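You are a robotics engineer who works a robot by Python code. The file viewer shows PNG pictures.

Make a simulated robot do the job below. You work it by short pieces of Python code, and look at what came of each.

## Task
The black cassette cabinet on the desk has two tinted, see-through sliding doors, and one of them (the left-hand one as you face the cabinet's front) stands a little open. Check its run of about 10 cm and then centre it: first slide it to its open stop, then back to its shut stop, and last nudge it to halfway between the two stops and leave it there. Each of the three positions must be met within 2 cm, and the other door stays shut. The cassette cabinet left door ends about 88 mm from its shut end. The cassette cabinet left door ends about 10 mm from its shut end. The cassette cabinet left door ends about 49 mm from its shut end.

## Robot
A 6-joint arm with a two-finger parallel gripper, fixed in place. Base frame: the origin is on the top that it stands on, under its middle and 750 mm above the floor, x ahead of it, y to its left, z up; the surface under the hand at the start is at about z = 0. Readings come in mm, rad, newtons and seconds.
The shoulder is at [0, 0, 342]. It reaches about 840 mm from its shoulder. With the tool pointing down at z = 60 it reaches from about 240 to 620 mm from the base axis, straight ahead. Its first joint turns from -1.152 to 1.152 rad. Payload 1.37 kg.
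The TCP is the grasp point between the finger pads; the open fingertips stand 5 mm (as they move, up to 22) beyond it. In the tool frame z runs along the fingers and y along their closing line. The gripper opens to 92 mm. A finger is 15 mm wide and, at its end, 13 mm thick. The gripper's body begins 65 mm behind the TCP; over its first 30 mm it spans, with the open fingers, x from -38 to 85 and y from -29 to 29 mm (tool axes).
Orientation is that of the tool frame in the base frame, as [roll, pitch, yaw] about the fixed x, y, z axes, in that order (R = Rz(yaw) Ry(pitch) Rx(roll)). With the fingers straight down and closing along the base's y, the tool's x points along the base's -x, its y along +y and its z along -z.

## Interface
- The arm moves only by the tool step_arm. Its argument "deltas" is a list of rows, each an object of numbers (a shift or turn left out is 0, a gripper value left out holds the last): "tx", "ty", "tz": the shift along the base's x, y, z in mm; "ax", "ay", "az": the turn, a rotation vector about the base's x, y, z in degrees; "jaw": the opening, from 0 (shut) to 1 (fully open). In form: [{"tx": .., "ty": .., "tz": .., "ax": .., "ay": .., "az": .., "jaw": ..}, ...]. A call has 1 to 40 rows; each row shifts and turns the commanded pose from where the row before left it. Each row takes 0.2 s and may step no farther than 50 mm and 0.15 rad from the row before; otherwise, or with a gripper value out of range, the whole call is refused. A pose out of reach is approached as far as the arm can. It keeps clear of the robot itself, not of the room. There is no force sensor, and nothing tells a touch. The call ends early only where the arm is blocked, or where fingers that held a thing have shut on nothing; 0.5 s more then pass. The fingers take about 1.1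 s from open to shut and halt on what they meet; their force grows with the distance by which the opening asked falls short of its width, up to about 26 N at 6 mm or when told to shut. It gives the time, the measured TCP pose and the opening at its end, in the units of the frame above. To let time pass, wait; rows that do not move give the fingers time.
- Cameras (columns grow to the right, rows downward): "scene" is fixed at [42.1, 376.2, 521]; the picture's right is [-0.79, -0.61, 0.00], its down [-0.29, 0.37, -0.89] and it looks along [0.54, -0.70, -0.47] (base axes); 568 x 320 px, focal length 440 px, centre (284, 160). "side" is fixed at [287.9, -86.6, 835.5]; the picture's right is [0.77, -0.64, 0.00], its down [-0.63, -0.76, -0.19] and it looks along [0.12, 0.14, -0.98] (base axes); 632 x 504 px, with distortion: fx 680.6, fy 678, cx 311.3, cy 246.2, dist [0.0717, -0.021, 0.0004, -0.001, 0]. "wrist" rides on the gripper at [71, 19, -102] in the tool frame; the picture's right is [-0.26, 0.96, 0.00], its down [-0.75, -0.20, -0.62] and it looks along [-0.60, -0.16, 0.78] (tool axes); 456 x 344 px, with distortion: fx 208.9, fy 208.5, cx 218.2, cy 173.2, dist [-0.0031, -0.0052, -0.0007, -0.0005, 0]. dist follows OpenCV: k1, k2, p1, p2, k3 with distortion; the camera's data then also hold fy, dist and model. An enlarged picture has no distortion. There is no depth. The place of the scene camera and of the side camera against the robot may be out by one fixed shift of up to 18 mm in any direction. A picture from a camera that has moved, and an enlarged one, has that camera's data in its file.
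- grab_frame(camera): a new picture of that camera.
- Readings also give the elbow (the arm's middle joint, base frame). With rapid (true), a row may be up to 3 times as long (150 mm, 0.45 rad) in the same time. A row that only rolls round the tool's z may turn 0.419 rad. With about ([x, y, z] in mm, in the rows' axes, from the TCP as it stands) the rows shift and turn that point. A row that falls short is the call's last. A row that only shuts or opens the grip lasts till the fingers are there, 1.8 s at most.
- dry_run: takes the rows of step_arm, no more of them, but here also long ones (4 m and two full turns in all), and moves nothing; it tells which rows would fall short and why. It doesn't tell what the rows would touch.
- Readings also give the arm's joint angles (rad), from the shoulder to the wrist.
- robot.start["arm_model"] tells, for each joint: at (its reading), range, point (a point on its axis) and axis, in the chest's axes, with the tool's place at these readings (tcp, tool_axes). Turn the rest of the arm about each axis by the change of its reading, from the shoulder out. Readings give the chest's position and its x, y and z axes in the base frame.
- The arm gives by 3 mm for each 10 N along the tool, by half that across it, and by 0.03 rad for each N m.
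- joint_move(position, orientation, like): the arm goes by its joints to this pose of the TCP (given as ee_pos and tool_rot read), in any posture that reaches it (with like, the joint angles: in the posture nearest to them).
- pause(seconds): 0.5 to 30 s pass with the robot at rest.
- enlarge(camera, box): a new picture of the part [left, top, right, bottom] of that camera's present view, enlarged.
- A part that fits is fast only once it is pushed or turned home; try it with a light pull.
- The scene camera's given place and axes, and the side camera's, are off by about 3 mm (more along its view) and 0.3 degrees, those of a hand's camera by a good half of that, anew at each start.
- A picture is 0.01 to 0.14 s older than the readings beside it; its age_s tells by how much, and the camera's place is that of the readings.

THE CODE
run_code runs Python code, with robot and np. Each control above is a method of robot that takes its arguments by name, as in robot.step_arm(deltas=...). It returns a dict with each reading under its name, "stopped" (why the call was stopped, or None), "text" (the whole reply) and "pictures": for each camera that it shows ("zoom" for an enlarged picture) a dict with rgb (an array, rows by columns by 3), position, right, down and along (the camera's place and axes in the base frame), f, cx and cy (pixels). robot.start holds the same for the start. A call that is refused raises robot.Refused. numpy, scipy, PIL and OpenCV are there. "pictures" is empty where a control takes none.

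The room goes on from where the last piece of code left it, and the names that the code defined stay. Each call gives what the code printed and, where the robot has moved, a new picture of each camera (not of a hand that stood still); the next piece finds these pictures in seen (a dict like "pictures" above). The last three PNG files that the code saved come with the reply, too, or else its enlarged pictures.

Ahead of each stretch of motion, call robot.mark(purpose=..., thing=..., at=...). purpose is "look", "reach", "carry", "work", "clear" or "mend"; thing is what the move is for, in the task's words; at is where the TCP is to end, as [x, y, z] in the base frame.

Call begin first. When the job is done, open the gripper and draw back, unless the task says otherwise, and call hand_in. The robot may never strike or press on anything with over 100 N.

Request:
begin()

```text
The code runs in /workdir/runs/start0.
clock: 0.0
ee_pos: [394.3, -183.9, 292.7]
tool_rot: [-3.141, 0.0, -3.141]
finger_gap: 91.9
joint angles: [0.436, 0.499, 0.0, 1.761, 0.0, 0.881, -0.436]
elbow: [178.8, -83.3, 643.4]
chest position: [-0.1, 0.2, 342.2]
chest axes: [[1.0, 0.0, 0.0], [0.0, 1.0, 0.0], [0.0, 0.0, 1.0]]
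at 0 s; pictures: scene, wrist, side
```

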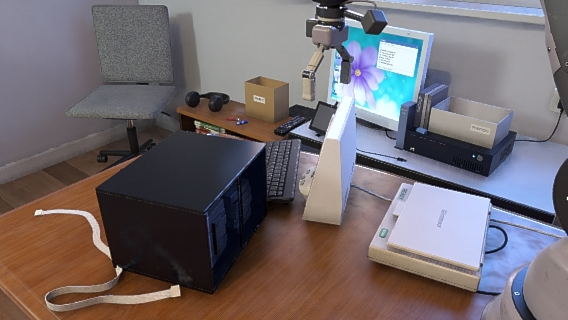

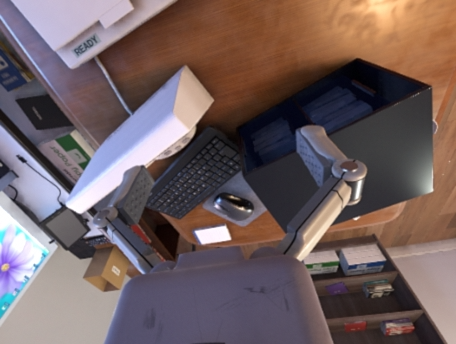

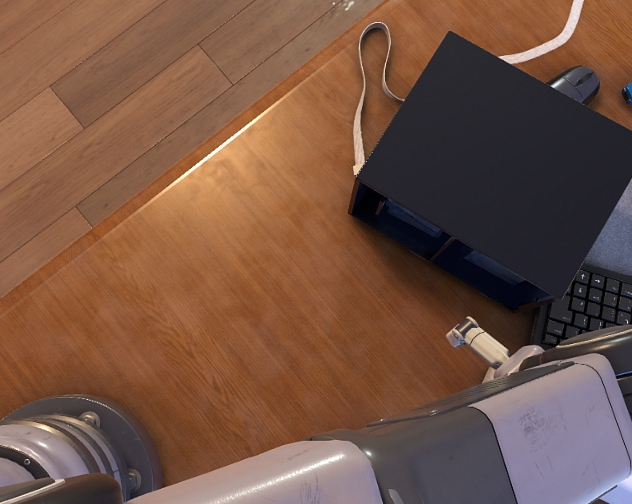

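```python
import numpy as np, cv2
from PIL import Image
print(robot.start.keys())
print(robot.start['arm_model'])
for k,v in robot.start['pictures'].items():
    print(k,{a:b for a,b in v.items() if a!='rgb'})
def gam(rgb,g=0.5):
    return (255*(rgb/255.)**g).astype(np.uint8)
r1=robot.enlarge(camera='scene',box=[180,130,300,300]); z1=r1['pictures']['zoom']
r2=robot.enlarge(camera='side',box=[335,160,575,330]); z2=r2['pictures']['zoom']
r3=robot.enlarge(camera='wrist',box=[225,45,445,185]); z3=r3['pictures']['zoom']
for i,z in enumerate([z1,z2,z3]):
    print(z['rgb'].shape,{a:b for a,b in z.items() if a!='rgb'})
    Image.fromarray(gam(z['rgb'])).save(f'z{i}.png')
```

```text
dict_keys(['stopped', 'text', 'clock', 'ee_pos', 'tool_rot', 'finger_gap', 'joint angles', 'elbow', 'chest position', 'chest axes', 'pictures', 'arm_model'])
{'at': [0.43598, 0.49934, 0.0, 1.76086, -0.00017, 0.88139, -0.43581], 'range': [[-1.11701, 1.11701], [-1.46608, 2.05949], [0.0, 0.0], [0.03491, 2.56563], [-2.86234, 2.86234], [-2.00713, 2.00713], [-3.00197, 3.00197]], 'point': [[0.0, 0.0, -122.0], [0.0, 0.0, 0.0], [46.7, -21.7, 94.4], [179.8, -83.8, 300.1], [260.4, -121.3, 266.3], [394.4, -183.7, 144.5], [394.4, -183.7, 76.5]], 'axis': [[0.0, 0.0, -1.0], [0.4223, 0.9065, 0.0], [0.0, 0.0, 0.0], [0.4223, 0.9065, 0.0], [0.6994, -0.3258, -0.6361], [0.4222, 0.9065, -0.0001], [-0.0001, -0.0001, -1.0]], 'slides': [False, False, False, False, False, False, False], 'tcp': [394.4, -183.7, -49.5], 'tool_axes': [[-1.0, 0.0001, 0.0001], [0.0001, 1.0, -0.0001], [-0.0001, -0.0001, -1.0]]}
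scene {'position': array([ 42.1, 376.2, 521. ]), 'right': array([-0.7897, -0.6135,  0.    ]), 'down': array([-0.2854,  0.3673, -0.8853]), 'along': array([ 0.5432, -0.6991, -0.4651]), 'f': 439.6, 'cx': 284.0, 'cy': 160.0, 'age_s': 0.106}
wrist {'position': array([ 324.7, -165.2,  392. ]), 'right': array([0.262 , 0.965 , 0.0018]), 'down': array([ 0.7541, -0.2058,  0.6237]), 'along': array([ 0.6023, -0.1621, -0.7816]), 'f': 208.9, 'cx': 218.2, 'cy': 173.2, 'fy': 208.5, 'dist': array([-0.0031, -0.0052, -0.0007, -0.0005,  0.    ]), 'model': 'radial', 'age_s': 0.115}
side {'position': array([287.9, -86.6, 835.5]), 'right': array([ 0.7684, -0.64  ,  0.    ]), 'down': array([-0.6288, -0.755 , -0.1858]), 'along': array([ 0.1189,  0.1428, -0.9826]), 'f': 680.6, 'cx': 311.3, 'cy': 246.2, 'fy': 678.0, 'dist': array([ 0.0717, -0.021 ,  0.0004, -0.001 ,  0.    ]), 'model': 'radial', 'age_s': 0.114}
(320, 568, 3) {'position': array([ 42.1, 376.2, 521. ]), 'right': array([-0.7897, -0.6135,  0.    ]), 'down': array([-0.2854,  0.3673, -0.8853]), 'along': array([ 0.5432, -0.6991, -0.4651]), 'f': 827.5, 'cx': 366.8, 'cy': 56.5, 'age_s': 0.106}
(504, 632, 3) {'position': array([287.9, -86.6, 835.5]), 'right': array([ 0.7684, -0.64  ,  0.    ]), 'down': array([-0.6288, -0.755 , -0.1858]), 'along': array([ 0.1189,  0.1428, -0.9826]), 'f': 1809.3, 'cx': -63.0, 'cy': 255.2, 'age_s': 0.114}
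(347, 456, 3) {'position': array([ 324.7, -165.2,  392. ]), 'right': array([0.262 , 0.965 , 0.0018]), 'down': array([ 0.7541, -0.2058,  0.6237]), 'along': array([ 0.6023, -0.1621, -0.7816]), 'f': 424.1, 'cx': -13.9, 'cy': 293.7, 'age_s': 0.115}
at 0 s; pictures: z0.png, z1.png, z2.png
```

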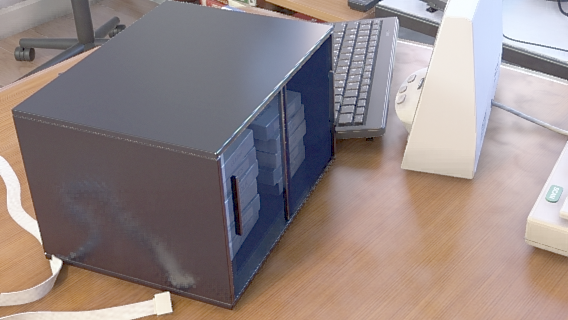

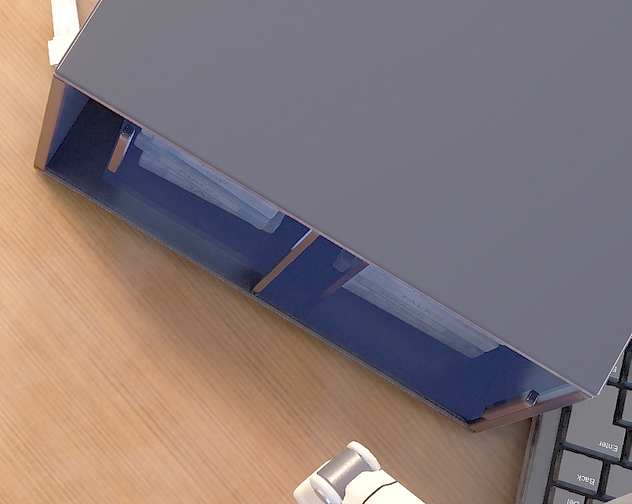

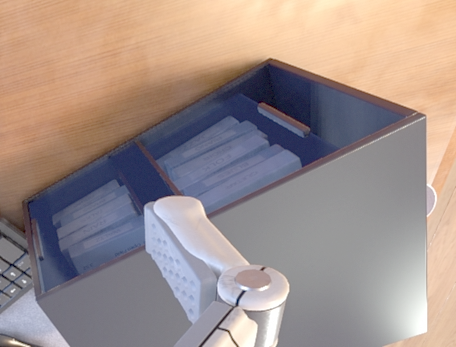

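```python
def ray(c,u,v):
    fy=c.get('fy',c['f'])
    if 'dist' in c:
        K=np.array([[c['f'],0,c['cx']],[0,fy,c['cy']],[0,0,1.]])
        x,y=cv2.undistortPoints(np.array([[[u,v]]],float),K,np.array(c['dist']))[0,0]
    else:
        x=(u-c['cx'])/c['f']; y=(v-c['cy'])/fy
    d=np.array(c['along'])+x*np.array(c['right'])+y*np.array(c['down'])
    return np.array(c['position'],float),d/np.linalg.norm(d)
def proj(c,P):
    d=np.array(P,float)-c['position']
    x,y,z=d@c['right'],d@c['down'],d@c['along']
    fy=c.get('fy',c['f'])
    K=np.array([[c['f'],0,c['cx']],[0,fy,c['cy']],[0,0,1.]])
    p,_=cv2.projectPoints(np.array([[x,y,z]]),np.zeros(3),np.zeros(3),K,np.array(c.get('dist',np.zeros(5)),float))
    return p[0,0]
def tri(*rs):
    A=np.zeros((3,3));b=np.zeros(3)
    for o,d in rs:
        M=np.eye(3)-np.outer(d,d);A+=M;b+=M@o
    P=np.linalg.solve(A,b)
    return P.round(1),[round(float(np.linalg.norm(np.cross(P-o,d))),1) for o,d in rs]
def onz(r,z):
    o,d=r; return (o+d*(z-o[2])/d[2]).round(1)
def show(z,name,s=2,g=0.5):
    im=Image.fromarray(gam(z['rgb'],g)); im=im.resize((im.width*s,im.height*s),Image.BICUBIC); im.save(name)
pts={'TL':[(218,156),(54,73),(425,116)],'BL':[(233,308),(34,167),(269,59)],'TR':[(333,26),(595,398),(37,299)],'BR':[(334,160),(472,432),(23,201)],
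'htop':[(235,178),(128,130),(308,130)],'hbot':[(240,235),(112,170),(260,104)]}
for k,p in pts.items():
    rs=[ray(z,*q) for z,q in zip([z1,z2,z3],p)]
    print(k,tri(*rs),tri(rs[0],rs[1]),tri(rs[0],rs[2]),tri(rs[1],rs[2]))
    if k[0]=='B': print([onz(r,0) for r in rs])
a1=robot.enlarge(camera='scene',box=[190,195,250,275])['pictures']['zoom']
a2=robot.enlarge(camera='side',box=[340,165,445,249])['pictures']['zoom']
a3=robot.enlarge(camera='wrist',box=[335,50,420,114])['pictures']['zoom']
for i,z in enumerate([a1,a2,a3]): show(z,f'z{i}.png')
```

```text
TL (array([448. ,  36.8, 164.4]), [0.3, 1.3, 1.3]) (array([448.9,  36.6, 164.4]), [0.6, 0.6]) (array([447.1,  36.8, 164.6]), [0.6, 0.6]) (array([448.6,  37.7, 162.8]), [1.2, 1.2])
BL (array([448.2,  36.7,  10.3]), [0.2, 1.3, 1.5]) (array([449.3,  36.4,   9.7]), [0.4, 0.4]) (array([447.2,  36.9,  10.8]), [0.7, 0.7]) (array([448.5,  37.2,   8.9]), [1.4, 1.4])
[array([456.6,  29.7,   0. ]), array([451.6,  38.1,   0. ]), array([450. ,  42.2,   0. ])]
TR (array([ 518.3, -183.3,  167. ]), [2.1, 4.6, 6.2]) (array([ 521.8, -186.8,  166.9]), [0.1, 0.1]) (array([ 512.1, -178.5,  170.8]), [2.8, 2.8]) (array([ 525.9, -184.7,  151.9]), [4.4, 4.4])
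BR (array([ 520.4, -182.4,    9. ]), [0.6, 4.2, 4.6]) (array([ 523.9, -186.2,    6. ]), [0.1, 0.1]) (array([ 516. , -178.5,   13. ]), [1.2, 1.2]) (array([ 524.6, -183.3,   -2.7]), [4.2, 4.2])
[array([ 529.6, -192.8,    0. ]), array([ 525.6, -187. ,    0. ]), array([ 521.3, -179.4,    0. ])]
htop (array([464.3,   7.9, 119.9]), [0.5, 3.2, 3.4]) (array([466.8,   6.9, 119.1]), [1.2, 1.2]) (array([461.8,   8.4, 120.8]), [1.5, 1.5]) (array([465.6,   9.3, 116.2]), [3.2, 3.2])
hbot (array([463.4,   7.3,  60.9]), [1.2, 2.2, 2.9]) (array([465.6,   6.3,  59.7]), [0.2, 0.2]) (array([461.8,   8.2,  61.7]), [1.7, 1.7]) (array([462.9,   7. ,  60.7]), [2.5, 2.5])
at 0 s; pictures: z0.png, z1.png, z2.png
```

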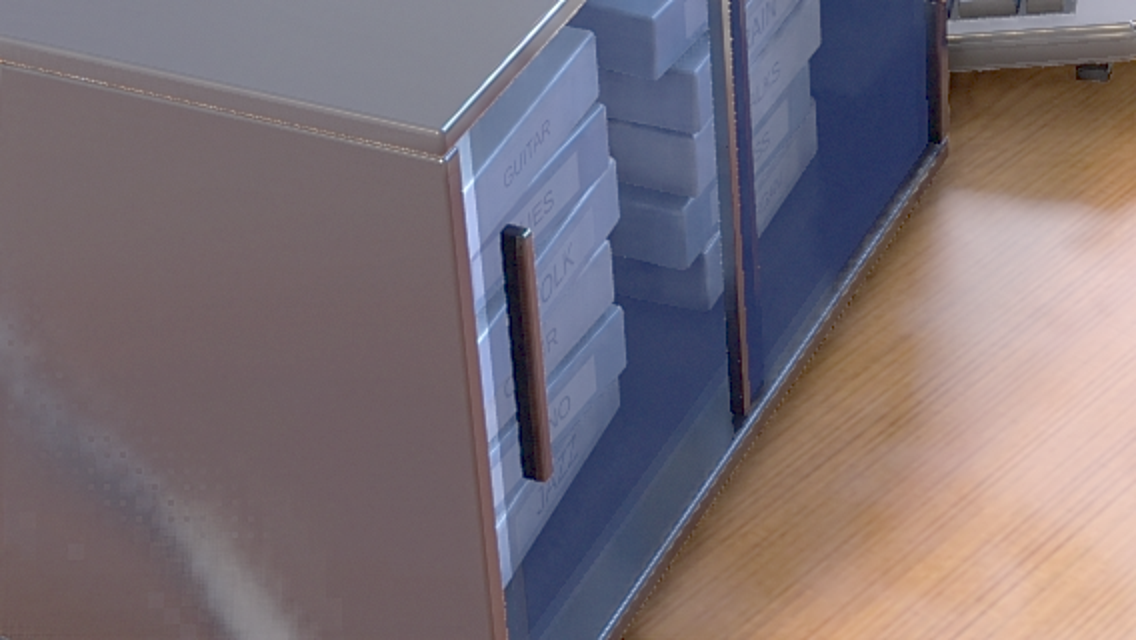

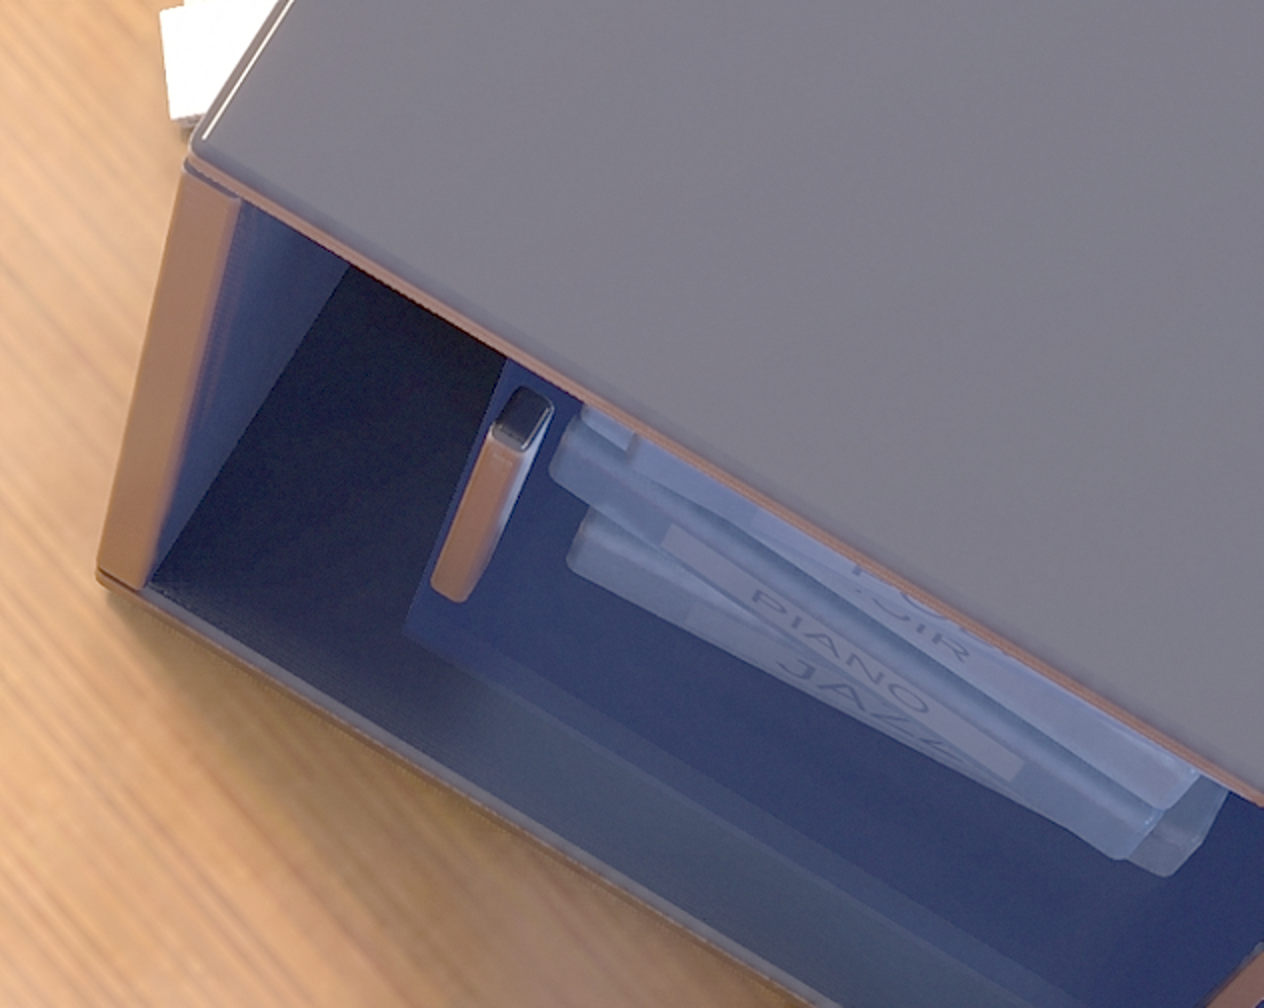

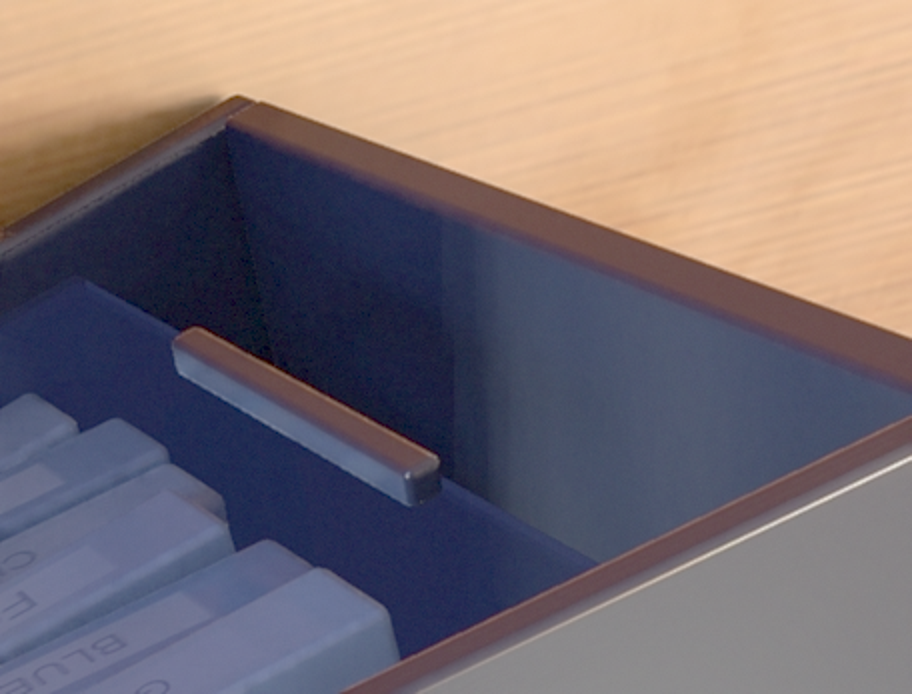

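```python
def R2(z,u,v,s=2): return ray(z,(u+0.5)/s-0.5,(v+0.5)/s-0.5)
pts={'TLtop':[(443,135),(190,148),None],'BL(wall foot, outer)':[None,(98,571),(255,101)],'BLin':[None,(142,588),(229,123)],
'h top front':[(528,233),(510,440),(423,468)],'h bot front':[(547,479),(448,597),(184,334)],'h top back':[(508,229),(537,393),(428,500)]}
for k,p in pts.items():
    rs=[R2(z,*q) for z,q in zip([a1,a2,a3],p) if q]
    print(k,tri(*rs), *( [tri(rs[0],rs[1]),tri(rs[0],rs[2]),tri(rs[1],rs[2])] if len(rs)==3 else []))
b1=robot.enlarge(camera='scene',box=[220,140,285,250])['pictures']['zoom']
b2=robot.enlarge(camera='side',box=[415,215,570,325])['pictures']['zoom']
b3=robot.enlarge(camera='wrist',box=[228,90,338,180])['pictures']['zoom']
for i,z in enumerate([b1,b2,b3]): show(z,f'z{i}.png')
```

```text
TLtop (array([449.2,  36.9, 166.1]), [0.3, 0.3])
BL(wall foot, outer) (array([447.3,  36.9,  15.8]), [1.7, 1.7])
BLin (array([449.1,  32.4,  17.6]), [1.9, 1.9])
h top front (array([462.9,   6.5, 120.6]), [0.6, 2.0, 2.5]) (array([464.6,   5.9, 120.2]), [0.4, 0.4]) (array([461.3,   7. , 121.2]), [1.4, 1.4]) (array([463.5,   7.3, 118.1]), [2.2, 2.2])
h bot front (array([462.8,   6.8,  61.2]), [0.7, 2.1, 2.5]) (array([464.9,   5.9,  59.8]), [0.0, 0.0]) (array([461.3,   7.7,  61.9]), [1.3, 1.3]) (array([462.5,   6.6,  61.1]), [2.3, 2.3])
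h top back (array([467.3,   8. , 120.5]), [0.5, 2.2, 2.5]) (array([469. ,   7.4, 120.2]), [0.8, 0.8]) (array([465.5,   8.3, 121.1]), [1.2, 1.2]) (array([468.4,   9.3, 117.1]), [2.2, 2.2])
at 0 s; pictures: z0.png, z1.png, z2.png
```

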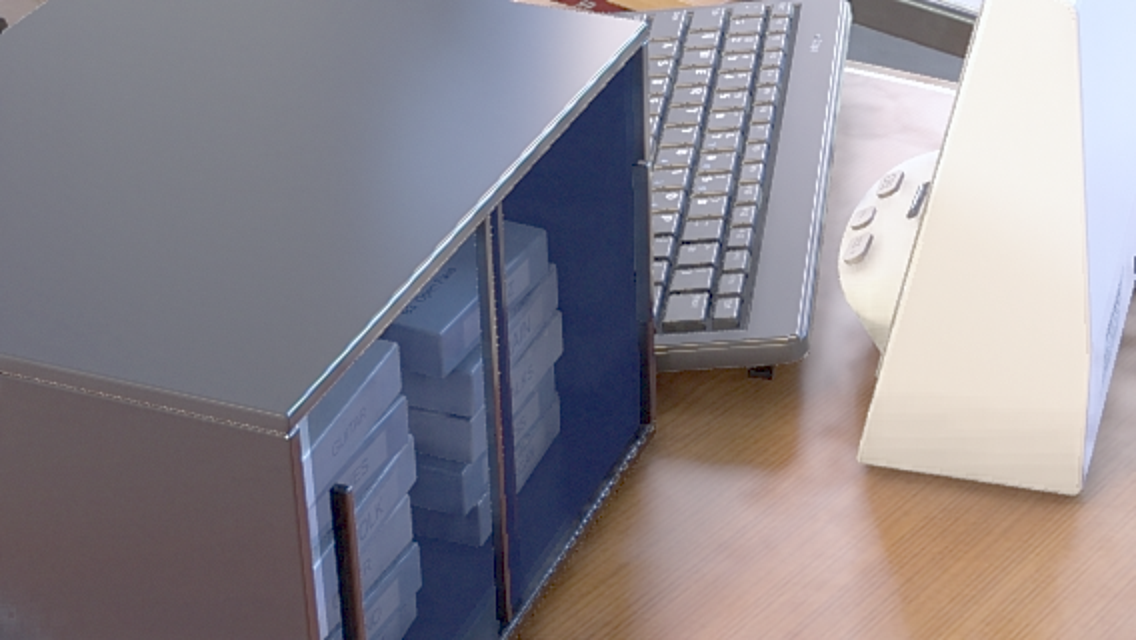

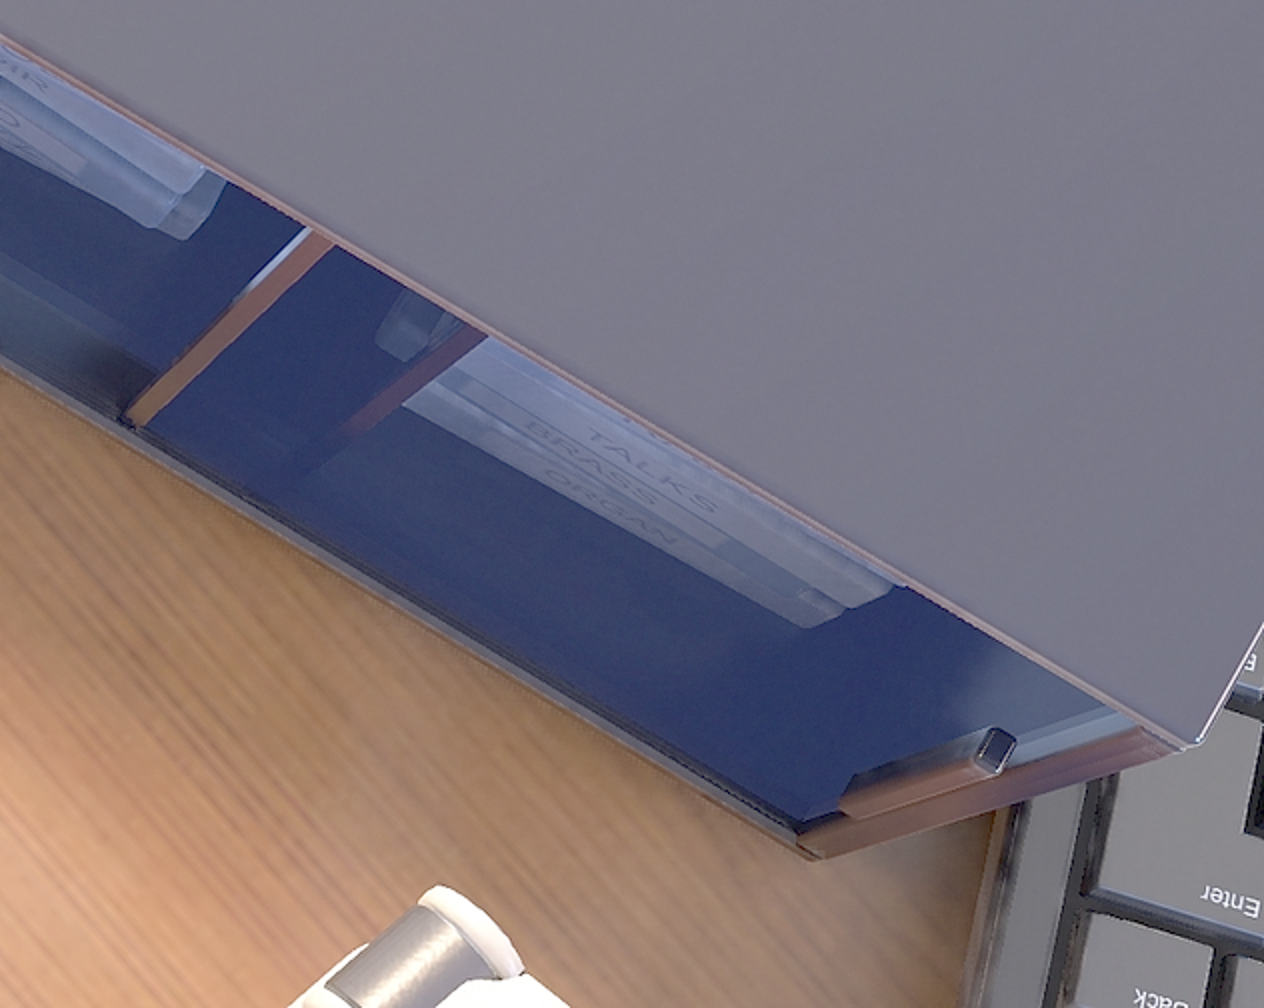

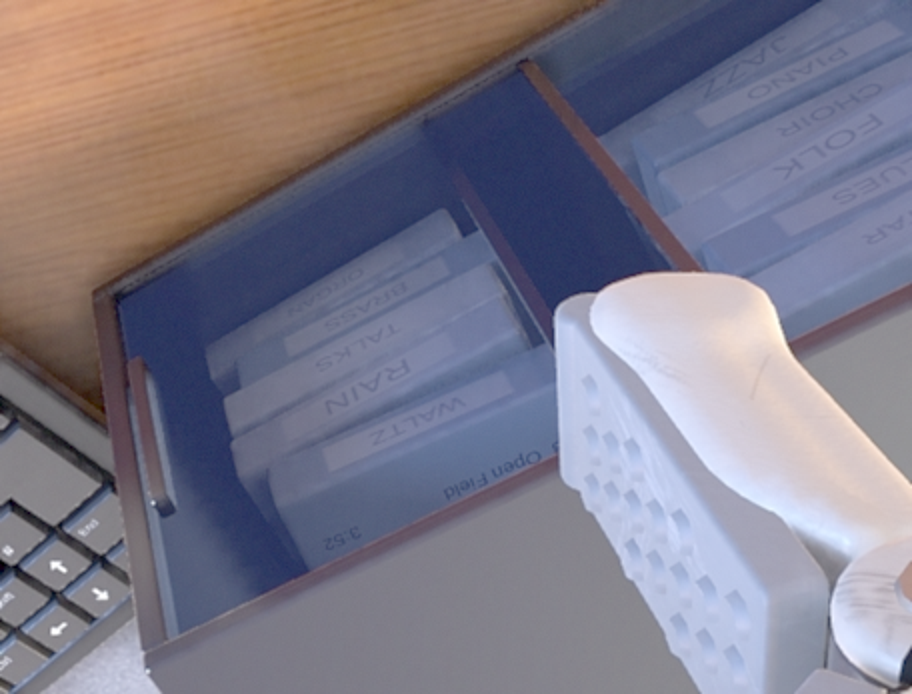

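```python
from scipy.optimize import least_squares
obs={
'htf':[R2(a1,528,233),R2(a2,510,440),R2(a3,423,468)],
'hbf':[R2(a1,547,479),R2(a2,448,597),R2(a3,184,334)],
'TL':[R2(a1,443,135),R2(a2,190,148),ray(z3,425,116)],
'TR':[R2(b1,649,18),R2(b2,1198,742),R2(b3,147,668)],
'BR':[R2(b1,653,432),R2(b2,815,859),R2(b3,94,291)],
'rh':[R2(b1,642,163),R2(b2,995,750),R2(b3,163,508)],
'cs':[R2(b1,507,620),R2(b2,135,422),R2(b3,525,63)],
'BL':[ray(z1,233,308),R2(a2,98,580),R2(a3,238,96)],
}
def res(s):
    out=[]
    for k,(r1,r2,r3) in obs.items():
        rs=[(r1[0]+s,r1[1]),(r2[0]+s,r2[1]),r3]
        A=np.zeros((3,3));b=np.zeros(3)
        for o,d in rs:
            M=np.eye(3)-np.outer(d,d);A+=M;b+=M@o
        P=np.linalg.solve(A,b)
        for o,d in rs: out+=list(np.cross(P-o,d))
    return np.array(out)
sol=least_squares(res,np.zeros(3)); SH=sol.x; print(SH,np.abs(sol.fun).max())
for k,(r1,r2,r3) in obs.items():
    print(k,tri((r1[0]+SH,r1[1]),(r2[0]+SH,r2[1]),r3),tri(r1,r2))
c1=robot.enlarge(camera='scene',box=[280,0,400,110])['pictures']['zoom']
c2=robot.enlarge(camera='side',box=[430,300,550,396])['pictures']['zoom']
c3=robot.enlarge(camera='scene',box=[270,80,510,310])['pictures']['zoom']
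for i,z in enumerate([c1,c2,c3]): show(z,f'z{i}.png',g=0.8)
for P in ([394.3,-183.9+46,287.7],[394.3,-183.9-46,287.7]):
    print([(proj(c,P)*2).round() for c in (c1,c2)],[(proj(c,P-SH)*2).round() for c in (c1,c2)])
```

```text
[-0.32656438  6.445678   -9.63711079] 0.8812689812410213
htf (array([464.4,  12.4, 110.8]), [0.7, 0.2, 0.5]) (array([464.6,   5.9, 120.2]), [0.4, 0.4])
hbf (array([464.4,  12.5,  50.6]), [0.2, 0.2, 0.3]) (array([464.9,   5.9,  59.8]), [0.0, 0.0])
TL (array([449.5,  43.2, 156.6]), [0.8, 0.5, 1.1]) (array([449.2,  36.9, 166.1]), [0.3, 0.3])
TR (array([ 521.5, -180.6,  158.4]), [0.5, 1.1, 0.9]) (array([ 522. , -186.7,  168.7]), [0.7, 0.7])
BR (array([ 523. , -180.4,   -1.9]), [0.2, 0.7, 0.8]) (array([ 523.7, -187. ,    7.7]), [0.3, 0.3])
rh (array([ 518.3, -172. ,  110.7]), [0.3, 0.7, 0.4]) (array([ 518.5, -177.9,  120.7]), [0.5, 0.5])
cs (array([488. , -67.7,   4.6]), [0.2, 0.5, 0.4]) (array([488.7, -74.4,  13.9]), [0.3, 0.3])
BL (array([4.49e+02, 4.28e+01, 2.00e-01]), [0.5, 0.3, 0.2]) (array([449.2,  36.3,   9.7]), [0.4, 0.4])
[array([387., 610.]), array([274., 406.])] [array([401., 567.]), array([362., 463.])]
[array([573., 519.]), array([1106., 1366.])] [array([586., 480.]), array([1212., 1444.])]
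at 0 s; pictures: z0.png, z1.png, z2.png
```

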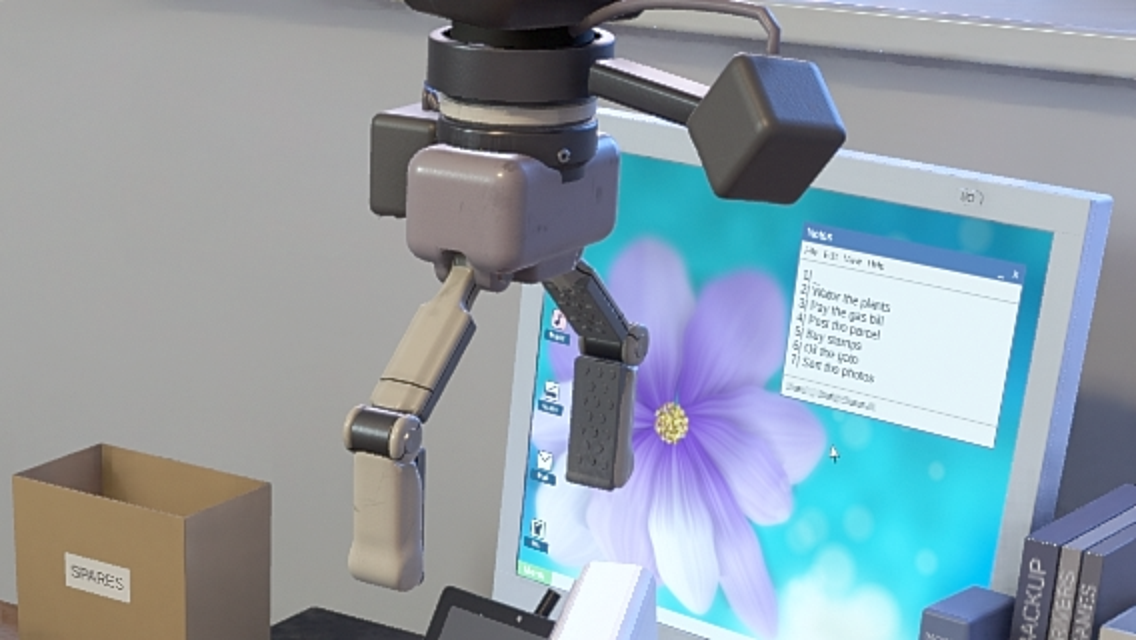

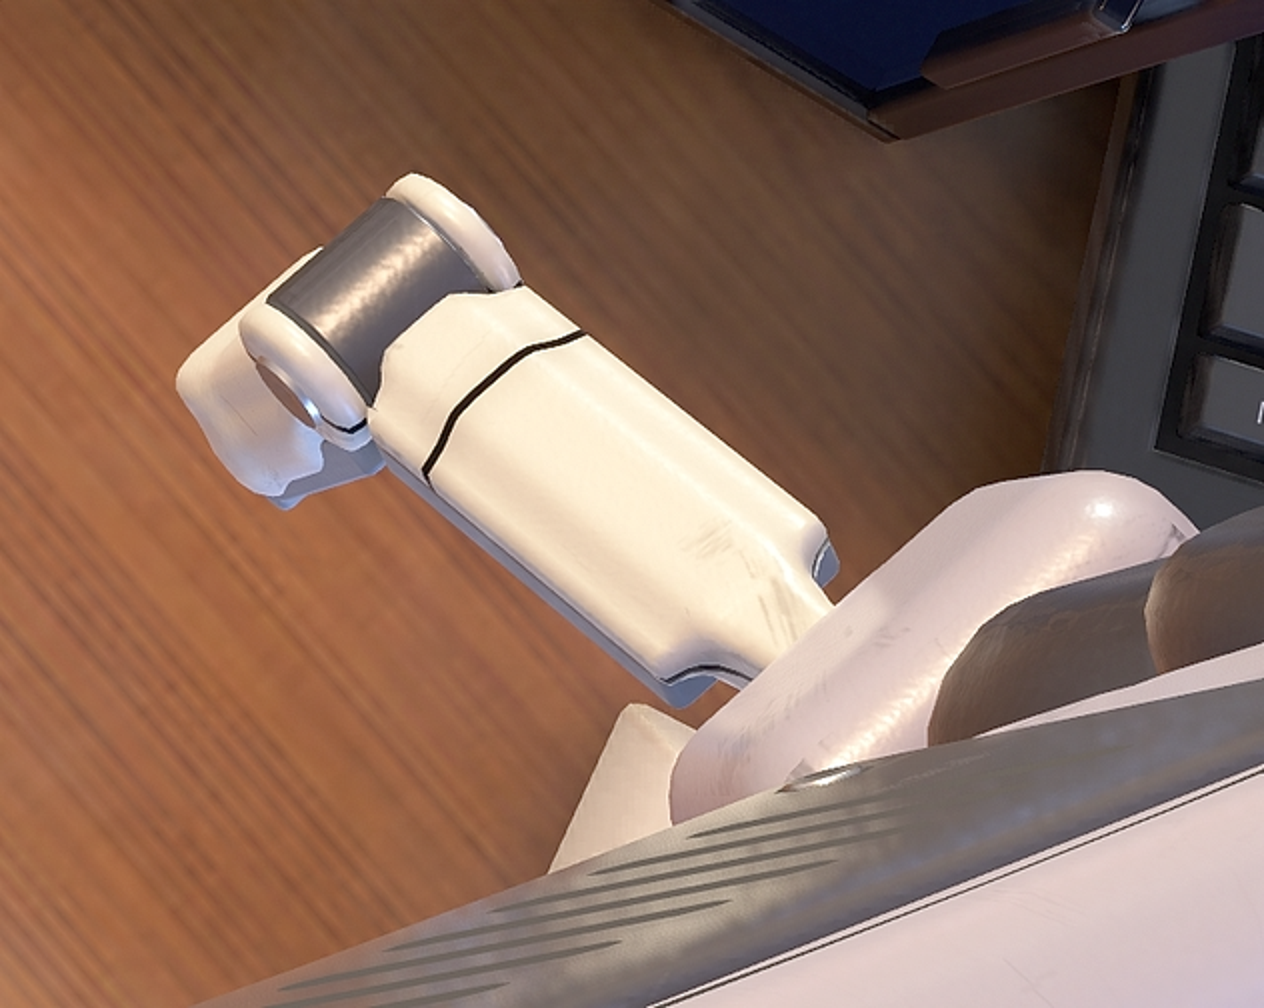

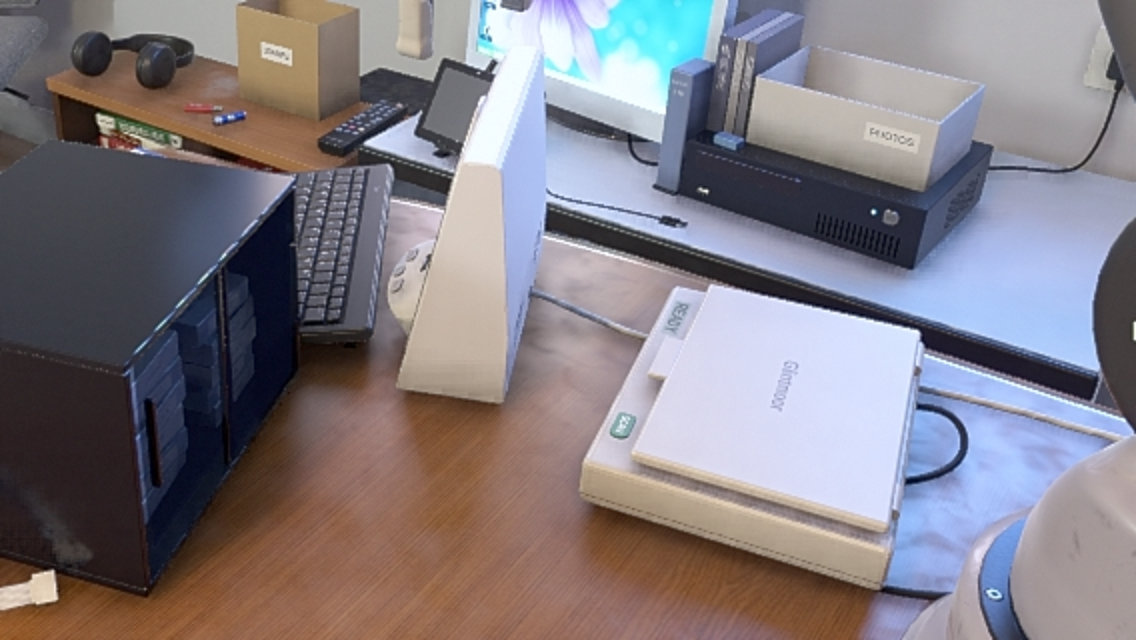

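```python
from scipy.spatial.transform import Rotation as Rot
def S(r): return (r[0]+SH,r[1])
O=np.array([449.2,43.0,0]); U=np.array([73.1,-223.5,0]);U/=np.linalg.norm(U); N=np.array([-U[1],U[0],0]); Z=np.array([0,0,1.])
def cab(P): d=np.array(P)-O; return np.array([d@U,d@N,d[2]]).round(1)
def wor(u,n,z): return O+u*U+n*N+z*Z
def onn(r,n):
    o,d=r; return o+d*(n-(o-O)@N)/(d@N)
print(U,N,np.degrees(np.arctan2(N[1],N[0])))
print('handle top corners',[cab(onz(S(R2(a2,*p)),110.8)) for p in [(490,432),(527,452),(556,402),(519,383)]])
print('right handle top',[cab(onz(S(R2(b2,*p)),110.8)) for p in [(973,761),(998,775),(1019,739),(994,726)]])
print('top edge',[cab(onz(S(R2(z,*p)),157.5)) for z,p in [(a2,(190,148)),(a2,(700,465)),(a2,(1260,790)),(b2,(600,395)),(b2,(1198,742))]])
print('wall',[cab(onn(S(R2(a2,*p)),0)) for p in [(185,172),(240,202),(98,571),(142,588)]])
print('strip',[cab(onn(S(R2(b2,*p)),2.5)) for p in [(303,228),(312,232),(335,245),(125,416),(140,426)]])
print('rear strip',[cab(onn(S(R2(b2,*p)),10)) for p in [(465,323),(487,337)]])
print('door edge',[cab(onn(S(R2(a2,*p)),11.5)) for p in [(507,360),(407,625)]])
print('white base',[onz(S(R2(c3,*p)),0) for p in [(398,387),(503,402)]])
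w=robot.start['pictures']['wrist']
print([onz(ray(w,*p),0) for p in [(214,100),(186,65)]])
print('white top',tri(S(R2(c3,461,162)),ray(w,83,211)),tri(S(R2(c3,500,168)),ray(w,68,200)))
print('scanner',[onz(S(R2(c3,*p)),0) for p in [(581,500),(882,590)]],[onz(S(R2(c3,*p)),45) for p in [(632,452),(888,520),(922,330),(710,286)]])
am=robot.start['arm_model']; CH=np.array(robot.start['chest position'])
def fk(q):
    R=np.eye(3);t=np.zeros(3);pts=[]
    for i in range(7):
        ax=np.array(am['axis'][i]);p=np.array(am['point'][i])
        pts.append(R@p+t+CH)
        if np.linalg.norm(ax)<.5: continue
        Ri=Rot.from_rotvec(ax/np.linalg.norm(ax)*(q[i]-am['at'][i])).as_matrix()
        t=R@(p-Ri@p)+t;R=R@Ri
    return R@np.array(am['tcp'])+t+CH,R@np.array(am['tool_axes']).T,pts
def ik(P,Rm,q0):
    idx=[0,1,3,4,5,6]
    def f(x):
        q=np.zeros(7);q[idx]=x;p,R,_=fk(q)
        return np.r_[p-P,200*Rot.from_matrix(R@Rm.T).as_rotvec()]
    s=least_squares(f,np.array(q0)[idx]);q=np.zeros(7);q[idx]=s.x;return q,s.cost
def toolR(t):
    t=np.radians(t);z=N*np.cos(t)-Z*np.sin(t);y=-U;return np.c_[np.cross(y,z),y,z]
for t in (15,20,25,30):
    Rm=toolR(t)
    for u,n in((34,-35),(34,10),(98,10),(20,10)):
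        P=wor(u,n,90)-22*Rm[:,2]
        q,c=ik(P,Rm,[0.2,1.2,0,2.1,0.5,-1.4,0]);print(t,u,n,P.round(),q.round(2),round(c,3),[p.round() for p in fk(q)[2][3:6:2]])
```

```text
[ 0.31086446 -0.95045425  0.        ] [0.95045425 0.31086446 0.        ] 18.111334359497125
handle top corners [array([ 31.8,   4.9, 110.8]), array([ 35.6,   5. , 110.8]), array([ 35.4,  10.4, 110.8]), array([ 31.6,  10.2, 110.8])]
right handle top [array([223.5,  -3.4, 110.8]), array([227.1,  -3.3, 110.8]), array([227.1,   2.2, 110.8]), array([223.7,   2. , 110.8])]
top edge [array([ -0.4,  -0.3, 157.5]), array([ 50.6,  -1.1, 157.5]), array([104.7,  -0.3, 157.5]), array([153.9,  -0.7, 157.5]), array([234.9,   0.6, 157.5])]
wall [array([ -0.4,   0. , 149.5]), array([  5. ,  -0. , 150.3]), array([-0.2,  0. ,  3.6]), array([ 4.9, -0. ,  7.3])]
strip [array([114.4,   2.5, 142.1]), array([115.6,   2.5, 142.6]), array([118.8,   2.5, 143. ]), array([115.7,   2.5,   6.4]), array([118.4,   2.5,   5.9])]
rear strip [array([140. ,  10. , 116.6]), array([143.3,  10. , 116.3])]
door edge [array([ 29.6,  11.5, 110.4]), array([30. , 11.5,  6. ])]
white base [array([ 454.9, -209.4,    0. ]), array([ 386., -240.,    0.])]
[array([ 454.9, -208. ,    0. ]), array([ 385.2, -237.5,   -0. ])]
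white top (array([ 788.8, -826.7, -145.3]), [6.4, 6.4]) (array([ 711.5, -807.1, -123.2]), [13.7, 13.7])
scanner [array([ 293.1, -181.1,   -0. ]), array([ 120. , -217.6,    0. ])] [array([ 267.5, -189.4,   45. ]), array([ 127., -222.,   45.]), array([ 167.8, -439. ,   45. ]), array([ 310. , -405.2,   45. ])]
15 34 -35 [406.  -7.  96.] [ 0.28  1.31  0.    2.36 -0.58 -1.76 -0.29] 0.0 [array([341., -97., 404.]), array([228., -65., 146.])]
15 34 10 [449.   7.  96.] [ 0.19  1.27  0.    2.25 -0.49 -1.64 -0.18] 0.0 [array([345., -65., 419.]), array([271., -51., 146.])]
15 98 10 [469. -54.  96.] [ 0.37  1.25  0.    2.13 -0.66 -1.5  -0.15] 0.0 [array([ 326., -126.,  427.]), array([ 291., -112.,  146.])]
15 20 10 [445.  20.  96.] [ 0.14  1.28  0.    2.27 -0.44 -1.67 -0.18] 0.0 [array([348., -50., 417.]), array([267., -38., 146.])]
20 34 -35 [407.  -7.  98.] [ 0.27  1.25  0.    2.39 -0.54 -1.65 -0.27] 0.0 [array([337., -92., 426.]), array([234., -63., 164.])]
20 34 10 [450.   7.  98.] [ 0.18  1.21  0.    2.27 -0.46 -1.53 -0.16] 0.0 [array([341., -61., 439.]), array([276., -49., 164.])]
20 98 10 [470. -53.  98.] [ 0.36  1.19  0.    2.16 -0.64 -1.39 -0.13] 0.0 [array([ 323., -120.,  446.]), array([ 296., -110.,  164.])]
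20 20 10 [445.  21.  98.] [ 0.13  1.22  0.    2.29 -0.42 -1.55 -0.16] 0.0 [array([344., -46., 438.]), array([272., -36., 164.])]
25 34 -35 [408.  -6.  99.] [ 0.25  1.19  0.    2.41 -0.51 -1.52 -0.24] 0.0 [array([333., -85., 448.]), array([240., -61., 181.])]
25 34 10 [450.   8.  99.] [ 0.17  1.15  0.    2.28 -0.44 -1.4  -0.14] 0.0 [array([335., -56., 460.]), array([283., -47., 181.])]
25 98 10 [470. -53.  99.] [ 0.34  1.14  0.    2.17 -0.62 -1.27 -0.11] 0.0 [array([ 319., -114.,  464.]), array([ 303., -108.,  181.])]
25 20 10 [446.  21.  99.] [ 0.12  1.16  0.    2.3  -0.4  -1.43 -0.13] 0.0 [array([338., -41., 458.]), array([279., -34., 181.])]
30 34 -35 [408.  -6. 101.] [ 0.23  1.12  0.    2.41 -0.48 -1.4  -0.21] 0.0 [array([327., -77., 469.]), array([249., -58., 198.])]
30 34 10 [451.   8. 101.] [ 0.15  1.1   0.    2.29 -0.42 -1.27 -0.11] 0.0 [array([329., -50., 479.]), array([291., -44., 198.])]
30 98 10 [471. -53. 101.] [ 0.33  1.09  0.    2.17 -0.61 -1.14 -0.08] 0.0 [array([ 314., -106.,  481.]), array([ 311., -105.,  198.])]
30 20 10 [447.  21. 101.] [ 0.11  1.1   0.    2.31 -0.38 -1.29 -0.11] 0.0 [array([331., -36., 478.]), array([287., -31., 198.])]
at 0 s; pictures: none, as the robot has not moved
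```

```python
print('white top',tri(S(R2(c3,500,168)),(np.array([386,-239.,0]),Z)))
Rm=toolR(15); 
Ppre=wor(33.6,-30,97)-22*Rm[:,2]
q0=np.array(am['at']); q1,c=ik(Ppre,Rm,[0.2,1.2,0,2.1,-0.5,-1.4,0]); print(Ppre,q1)
loc={'tipL':[0,59,8],'tipR':[0,-59,8],'cam':[101,21,-116]}
for s in np.linspace(0,1,11):
    p,R,pts=fk(q0+s*(q1-q0))
    print(round(s,1),p.round(),{k:cab(p+R@np.array(v)).round().tolist() for k,v in loc.items()},pts[5].round())
print('white in cab',cab([455,-209,0]),cab([386,-239,0]),'scanner',cab([293,-181,0]))
R0=Rot.from_euler('xyz',robot.start['tool_rot']).as_matrix()
rv=np.degrees(Rot.from_matrix(Rm@R0.T).as_rotvec()); d=Ppre-np.array(robot.start['ee_pos'])
print(rv,d)
print(robot.dry_run(deltas=[dict(tx=d[0],ty=d[1],tz=d[2],ax=rv[0],ay=rv[1],az=rv[2],jaw=0.2)])['text'])
def rows_from(poses,jaws=None):
    rows=[]
    for i in range(1,len(poses)):
        d=poses[i][0]-poses[i-1][0]; rv=np.degrees(Rot.from_matrix(poses[i][1]@poses[i-1][1].T).as_rotvec())
        r=dict(tx=float(d[0]),ty=float(d[1]),tz=float(d[2]),ax=float(rv[0]),ay=float(rv[1]),az=float(rv[2]))
        if jaws is not None: r['jaw']=float(jaws[i])
        rows.append(r)
    return rows
ss=np.linspace(0,1,21)
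poses=[fk(q0+s*(q1-q0))[:2] for s in ss]
rows=rows_from(poses)
print(robot.dry_run(deltas=rows)['text'])
```

```text
white top (array([ 391.3, -236. ,  181.2]), [6.1, 6.1])
[410.93391526  -4.86718079 102.69401899] [ 0.26575522  1.28679611  0.          2.36614251 -0.56885027 -1.74083254
 -0.27644661]
0.0 [ 394. -184.  293.] {'tipL': [142.0, -104.0, 285.0], 'tipR': [254.0, -141.0, 285.0], 'cam': [147.0, -212.0, 409.0]} [ 394. -184.  487.]
0.1 [ 416. -192.  246.] {'tipL': [157.0, -88.0, 234.0], 'tipR': [270.0, -120.0, 244.0], 'cam': [154.0, -204.0, 350.0]} [ 397. -176.  439.]
0.2 [ 434. -193.  205.] {'tipL': [164.0, -73.0, 188.0], 'tipR': [278.0, -99.0, 206.0], 'cam': [158.0, -198.0, 294.0]} [ 394. -167.  393.]
0.3 [ 450. -185.  168.] {'tipL': [162.0, -58.0, 149.0], 'tipR': [276.0, -79.0, 173.0], 'cam': [158.0, -194.0, 242.0]} [ 386. -156.  349.]
0.4 [ 461. -170.  138.] {'tipL': [151.0, -45.0, 117.0], 'tipR': [265.0, -60.0, 144.0], 'cam': [152.0, -190.0, 194.0]} [ 373. -144.  309.]
0.5 [ 467. -146.  113.] {'tipL': [131.0, -33.0, 92.0], 'tipR': [244.0, -43.0, 121.0], 'cam': [142.0, -186.0, 151.0]} [ 357. -130.  272.]
0.6 [ 467. -118.   95.] {'tipL': [103.0, -25.0, 75.0], 'tipR': [217.0, -31.0, 103.0], 'cam': [125.0, -184.0, 113.0]} [ 337. -117.  239.]
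0.7 [461. -86.  85.] {'tipL': [70.0, -22.0, 68.0], 'tipR': [185.0, -24.0, 92.0], 'cam': [102.0, -182.0, 82.0]} [ 314. -103.  211.]
0.8 [449. -55.  84.] {'tipL': [35.0, -24.0, 70.0], 'tipR': [152.0, -24.0, 89.0], 'cam': [75.0, -183.0, 58.0]} [288. -89. 187.]
0.9 [432. -27.  90.] {'tipL': [2.0, -31.0, 81.0], 'tipR': [120.0, -31.0, 92.0], 'cam': [44.0, -185.0, 42.0]} [261. -76. 167.]
1.0 [411.  -5. 103.] {'tipL': [-25.0, -44.0, 101.0], 'tipR': [93.0, -44.0, 101.0], 'cam': [13.0, -189.0, 35.0]} [233. -63. 153.]
white in cab [241.3 -72.8   0. ] [ 248.4 -147.7    0. ] scanner [ 164.3 -218.1    0. ]
[ 11.89851416 -74.32833434  15.4336496 ] [  16.63391526  179.03281921 -190.00598101]
would fall short: row 1 (row 1: joint 6 at its end (1 is at the shoulder); short by 108.0 mm and 0.559 rad; another posture of the arm reaches the last pose)
every row is in reach
at 0 s; pictures: scene, wrist, side
```

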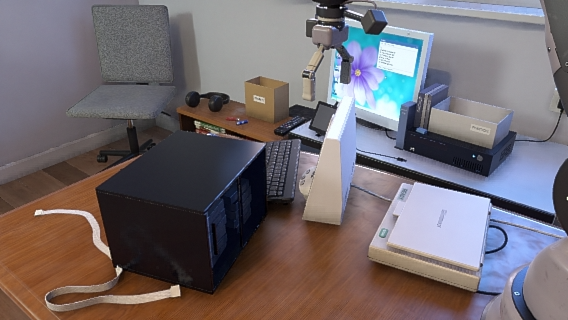

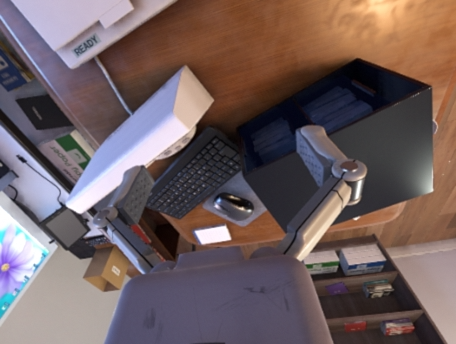

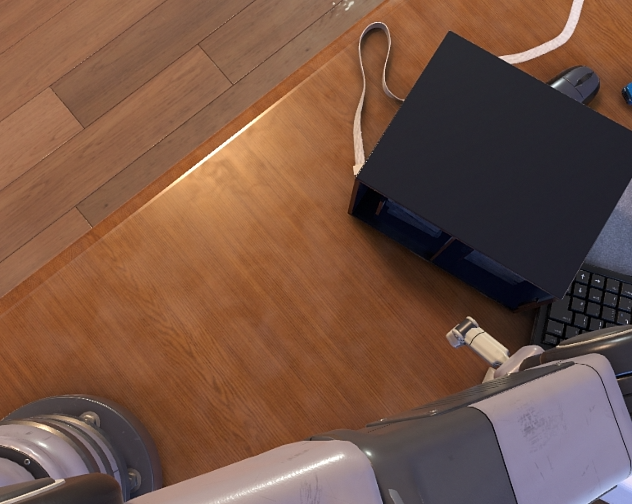

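```python
def sm(x): x=np.clip(x,0,1); return x*x*(3-2*x)
P0=fk(q0)[0]
Ppre=wor(33.6,-22,97)-22*Rm[:,2]
q1,c=ik(Ppre,Rm,q1)
B=[P0,np.array([385,-70,290.]),np.array([385,-13,160.]),Ppre]
def bez(B,s): return (1-s)**3*B[0]+3*s*(1-s)**2*B[1]+3*s*s*(1-s)*B[2]+s**3*B[3]
n=20; q=q0.copy(); poses=[]; jaws=[]
for i in range(n+1):
    t=i/n; s=0.3*t+0.7*sm(t)
    q[5]=q0[5]+s*(q1[5]-q0[5]); q[4]=q0[4]+sm((s-.42)/.58)*(q1[4]-q0[4]); q[6]=q0[6]+sm(s*1.5)*(q1[6]-q0[6])
    P=bez(B,s)
    def f(x):
        qq=q.copy();qq[[0,1,3]]=x;return fk(qq)[0]-P
    q[[0,1,3]]=least_squares(f,q[[0,1,3]]).x
    p,R,pts=fk(q); poses.append((p,R)); jaws.append(1-0.8*min(1,t/0.6))
    print(i,p.round(),q.round(2),{k:cab(p+R@np.array(v)).round().tolist() for k,v in loc.items()})
rows=rows_from(poses,jaws)
print(max(np.linalg.norm([r['tx'],r['ty'],r['tz']]) for r in rows),max(np.radians(np.linalg.norm([r['ax'],r['ay'],r['az']])) for r in rows))
print(robot.dry_run(deltas=rows)['text'])
```

```text
0 [ 394. -184.  293.] [ 0.44  0.5   0.    1.76 -0.    0.88 -0.44] {'tipL': [142.0, -104.0, 285.0], 'tipR': [254.0, -141.0, 285.0], 'cam': [147.0, -212.0, 409.0]}
1 [ 394. -177.  292.] [ 0.42  0.48  0.    1.8  -0.    0.83 -0.44] {'tipL': [136.0, -103.0, 284.0], 'tipR': [248.0, -138.0, 285.0], 'cam': [139.0, -214.0, 405.0]}
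2 [ 393. -167.  291.] [ 0.4   0.45  0.    1.86 -0.    0.75 -0.43] {'tipL': [126.0, -102.0, 281.0], 'tipR': [239.0, -135.0, 285.0], 'cam': [128.0, -216.0, 399.0]}
3 [ 392. -155.  289.] [ 0.38  0.42  0.    1.93 -0.    0.65 -0.43] {'tipL': [114.0, -99.0, 278.0], 'tipR': [228.0, -131.0, 285.0], 'cam': [114.0, -219.0, 390.0]}
4 [ 391. -141.  285.] [ 0.35  0.39  0.    2.01 -0.    0.54 -0.42] {'tipL': [101.0, -96.0, 273.0], 'tipR': [215.0, -126.0, 282.0], 'cam': [99.0, -222.0, 378.0]}
5 [ 390. -126.  279.] [ 0.31  0.37  0.    2.1  -0.    0.4  -0.4 ] {'tipL': [87.0, -93.0, 266.0], 'tipR': [201.0, -121.0, 278.0], 'cam': [83.0, -225.0, 363.0]}
6 [ 390. -111.  271.] [ 0.28  0.35  0.    2.18 -0.    0.25 -0.38] {'tipL': [72.0, -89.0, 256.0], 'tipR': [186.0, -116.0, 271.0], 'cam': [67.0, -227.0, 345.0]}
7 [389. -96. 261.] [ 0.24  0.36  0.    2.26 -0.    0.09 -0.36] {'tipL': [58.0, -84.0, 245.0], 'tipR': [172.0, -111.0, 262.0], 'cam': [52.0, -228.0, 325.0]}
8 [389. -81. 248.] [ 0.21  0.38  0.    2.34 -0.   -0.07 -0.33] {'tipL': [44.0, -79.0, 232.0], 'tipR': [158.0, -106.0, 250.0], 'cam': [38.0, -228.0, 302.0]}
9 [389. -67. 234.] [ 0.17  0.42  0.    2.4  -0.   -0.24 -0.31] {'tipL': [31.0, -74.0, 218.0], 'tipR': [145.0, -100.0, 237.0], 'cam': [26.0, -227.0, 278.0]}
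10 [390. -54. 218.] [ 0.14  0.48  0.    2.45 -0.03 -0.42 -0.28] {'tipL': [19.0, -70.0, 202.0], 'tipR': [133.0, -94.0, 222.0], 'cam': [18.0, -227.0, 252.0]}
11 [392. -43. 202.] [ 0.13  0.56  0.    2.49 -0.09 -0.6  -0.27] {'tipL': [8.0, -68.0, 185.0], 'tipR': [123.0, -86.0, 206.0], 'cam': [15.0, -226.0, 226.0]}
12 [394. -33. 185.] [ 0.14  0.65  0.    2.52 -0.17 -0.77 -0.26] {'tipL': [-1.0, -65.0, 169.0], 'tipR': [115.0, -77.0, 189.0], 'cam': [16.0, -226.0, 200.0]}
13 [397. -25. 169.] [ 0.16  0.74  0.    2.52 -0.26 -0.93 -0.25] {'tipL': [-9.0, -62.0, 155.0], 'tipR': [108.0, -68.0, 172.0], 'cam': [19.0, -223.0, 174.0]}
14 [400. -18. 154.] [ 0.19  0.84  0.    2.52 -0.34 -1.09 -0.25] {'tipL': [-15.0, -59.0, 142.0], 'tipR': [102.0, -60.0, 156.0], 'cam': [21.0, -220.0, 147.0]}
15 [403. -13. 141.] [ 0.22  0.94  0.    2.5  -0.42 -1.24 -0.25] {'tipL': [-19.0, -55.0, 131.0], 'tipR': [98.0, -54.0, 141.0], 'cam': [21.0, -214.0, 121.0]}
16 [407.  -9. 129.] [ 0.24  1.04  0.    2.47 -0.48 -1.38 -0.25] {'tipL': [-22.0, -51.0, 122.0], 'tipR': [95.0, -48.0, 128.0], 'cam': [20.0, -207.0, 97.0]}
17 [410.  -6. 119.] [ 0.25  1.12  0.    2.43 -0.52 -1.49 -0.25] {'tipL': [-24.0, -46.0, 114.0], 'tipR': [94.0, -44.0, 118.0], 'cam': [18.0, -200.0, 75.0]}
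18 [414.  -4. 112.] [ 0.25  1.19  0.    2.4  -0.54 -1.59 -0.25] {'tipL': [-25.0, -42.0, 108.0], 'tipR': [93.0, -40.0, 110.0], 'cam': [16.0, -193.0, 58.0]}
19 [417.  -3. 106.] [ 0.25  1.24  0.    2.37 -0.55 -1.67 -0.25] {'tipL': [-25.0, -38.0, 104.0], 'tipR': [93.0, -37.0, 104.0], 'cam': [14.0, -186.0, 44.0]}
20 [419.  -2. 103.] [ 0.25  1.28  0.    2.35 -0.55 -1.72 -0.25] {'tipL': [-25.0, -36.0, 101.0], 'tipR': [93.0, -36.0, 101.0], 'cam': [13.0, -181.0, 35.0]}
20.252041529275623 0.09756022294690744
every row is in reach
at 0 s; pictures: scene, wrist, side
```

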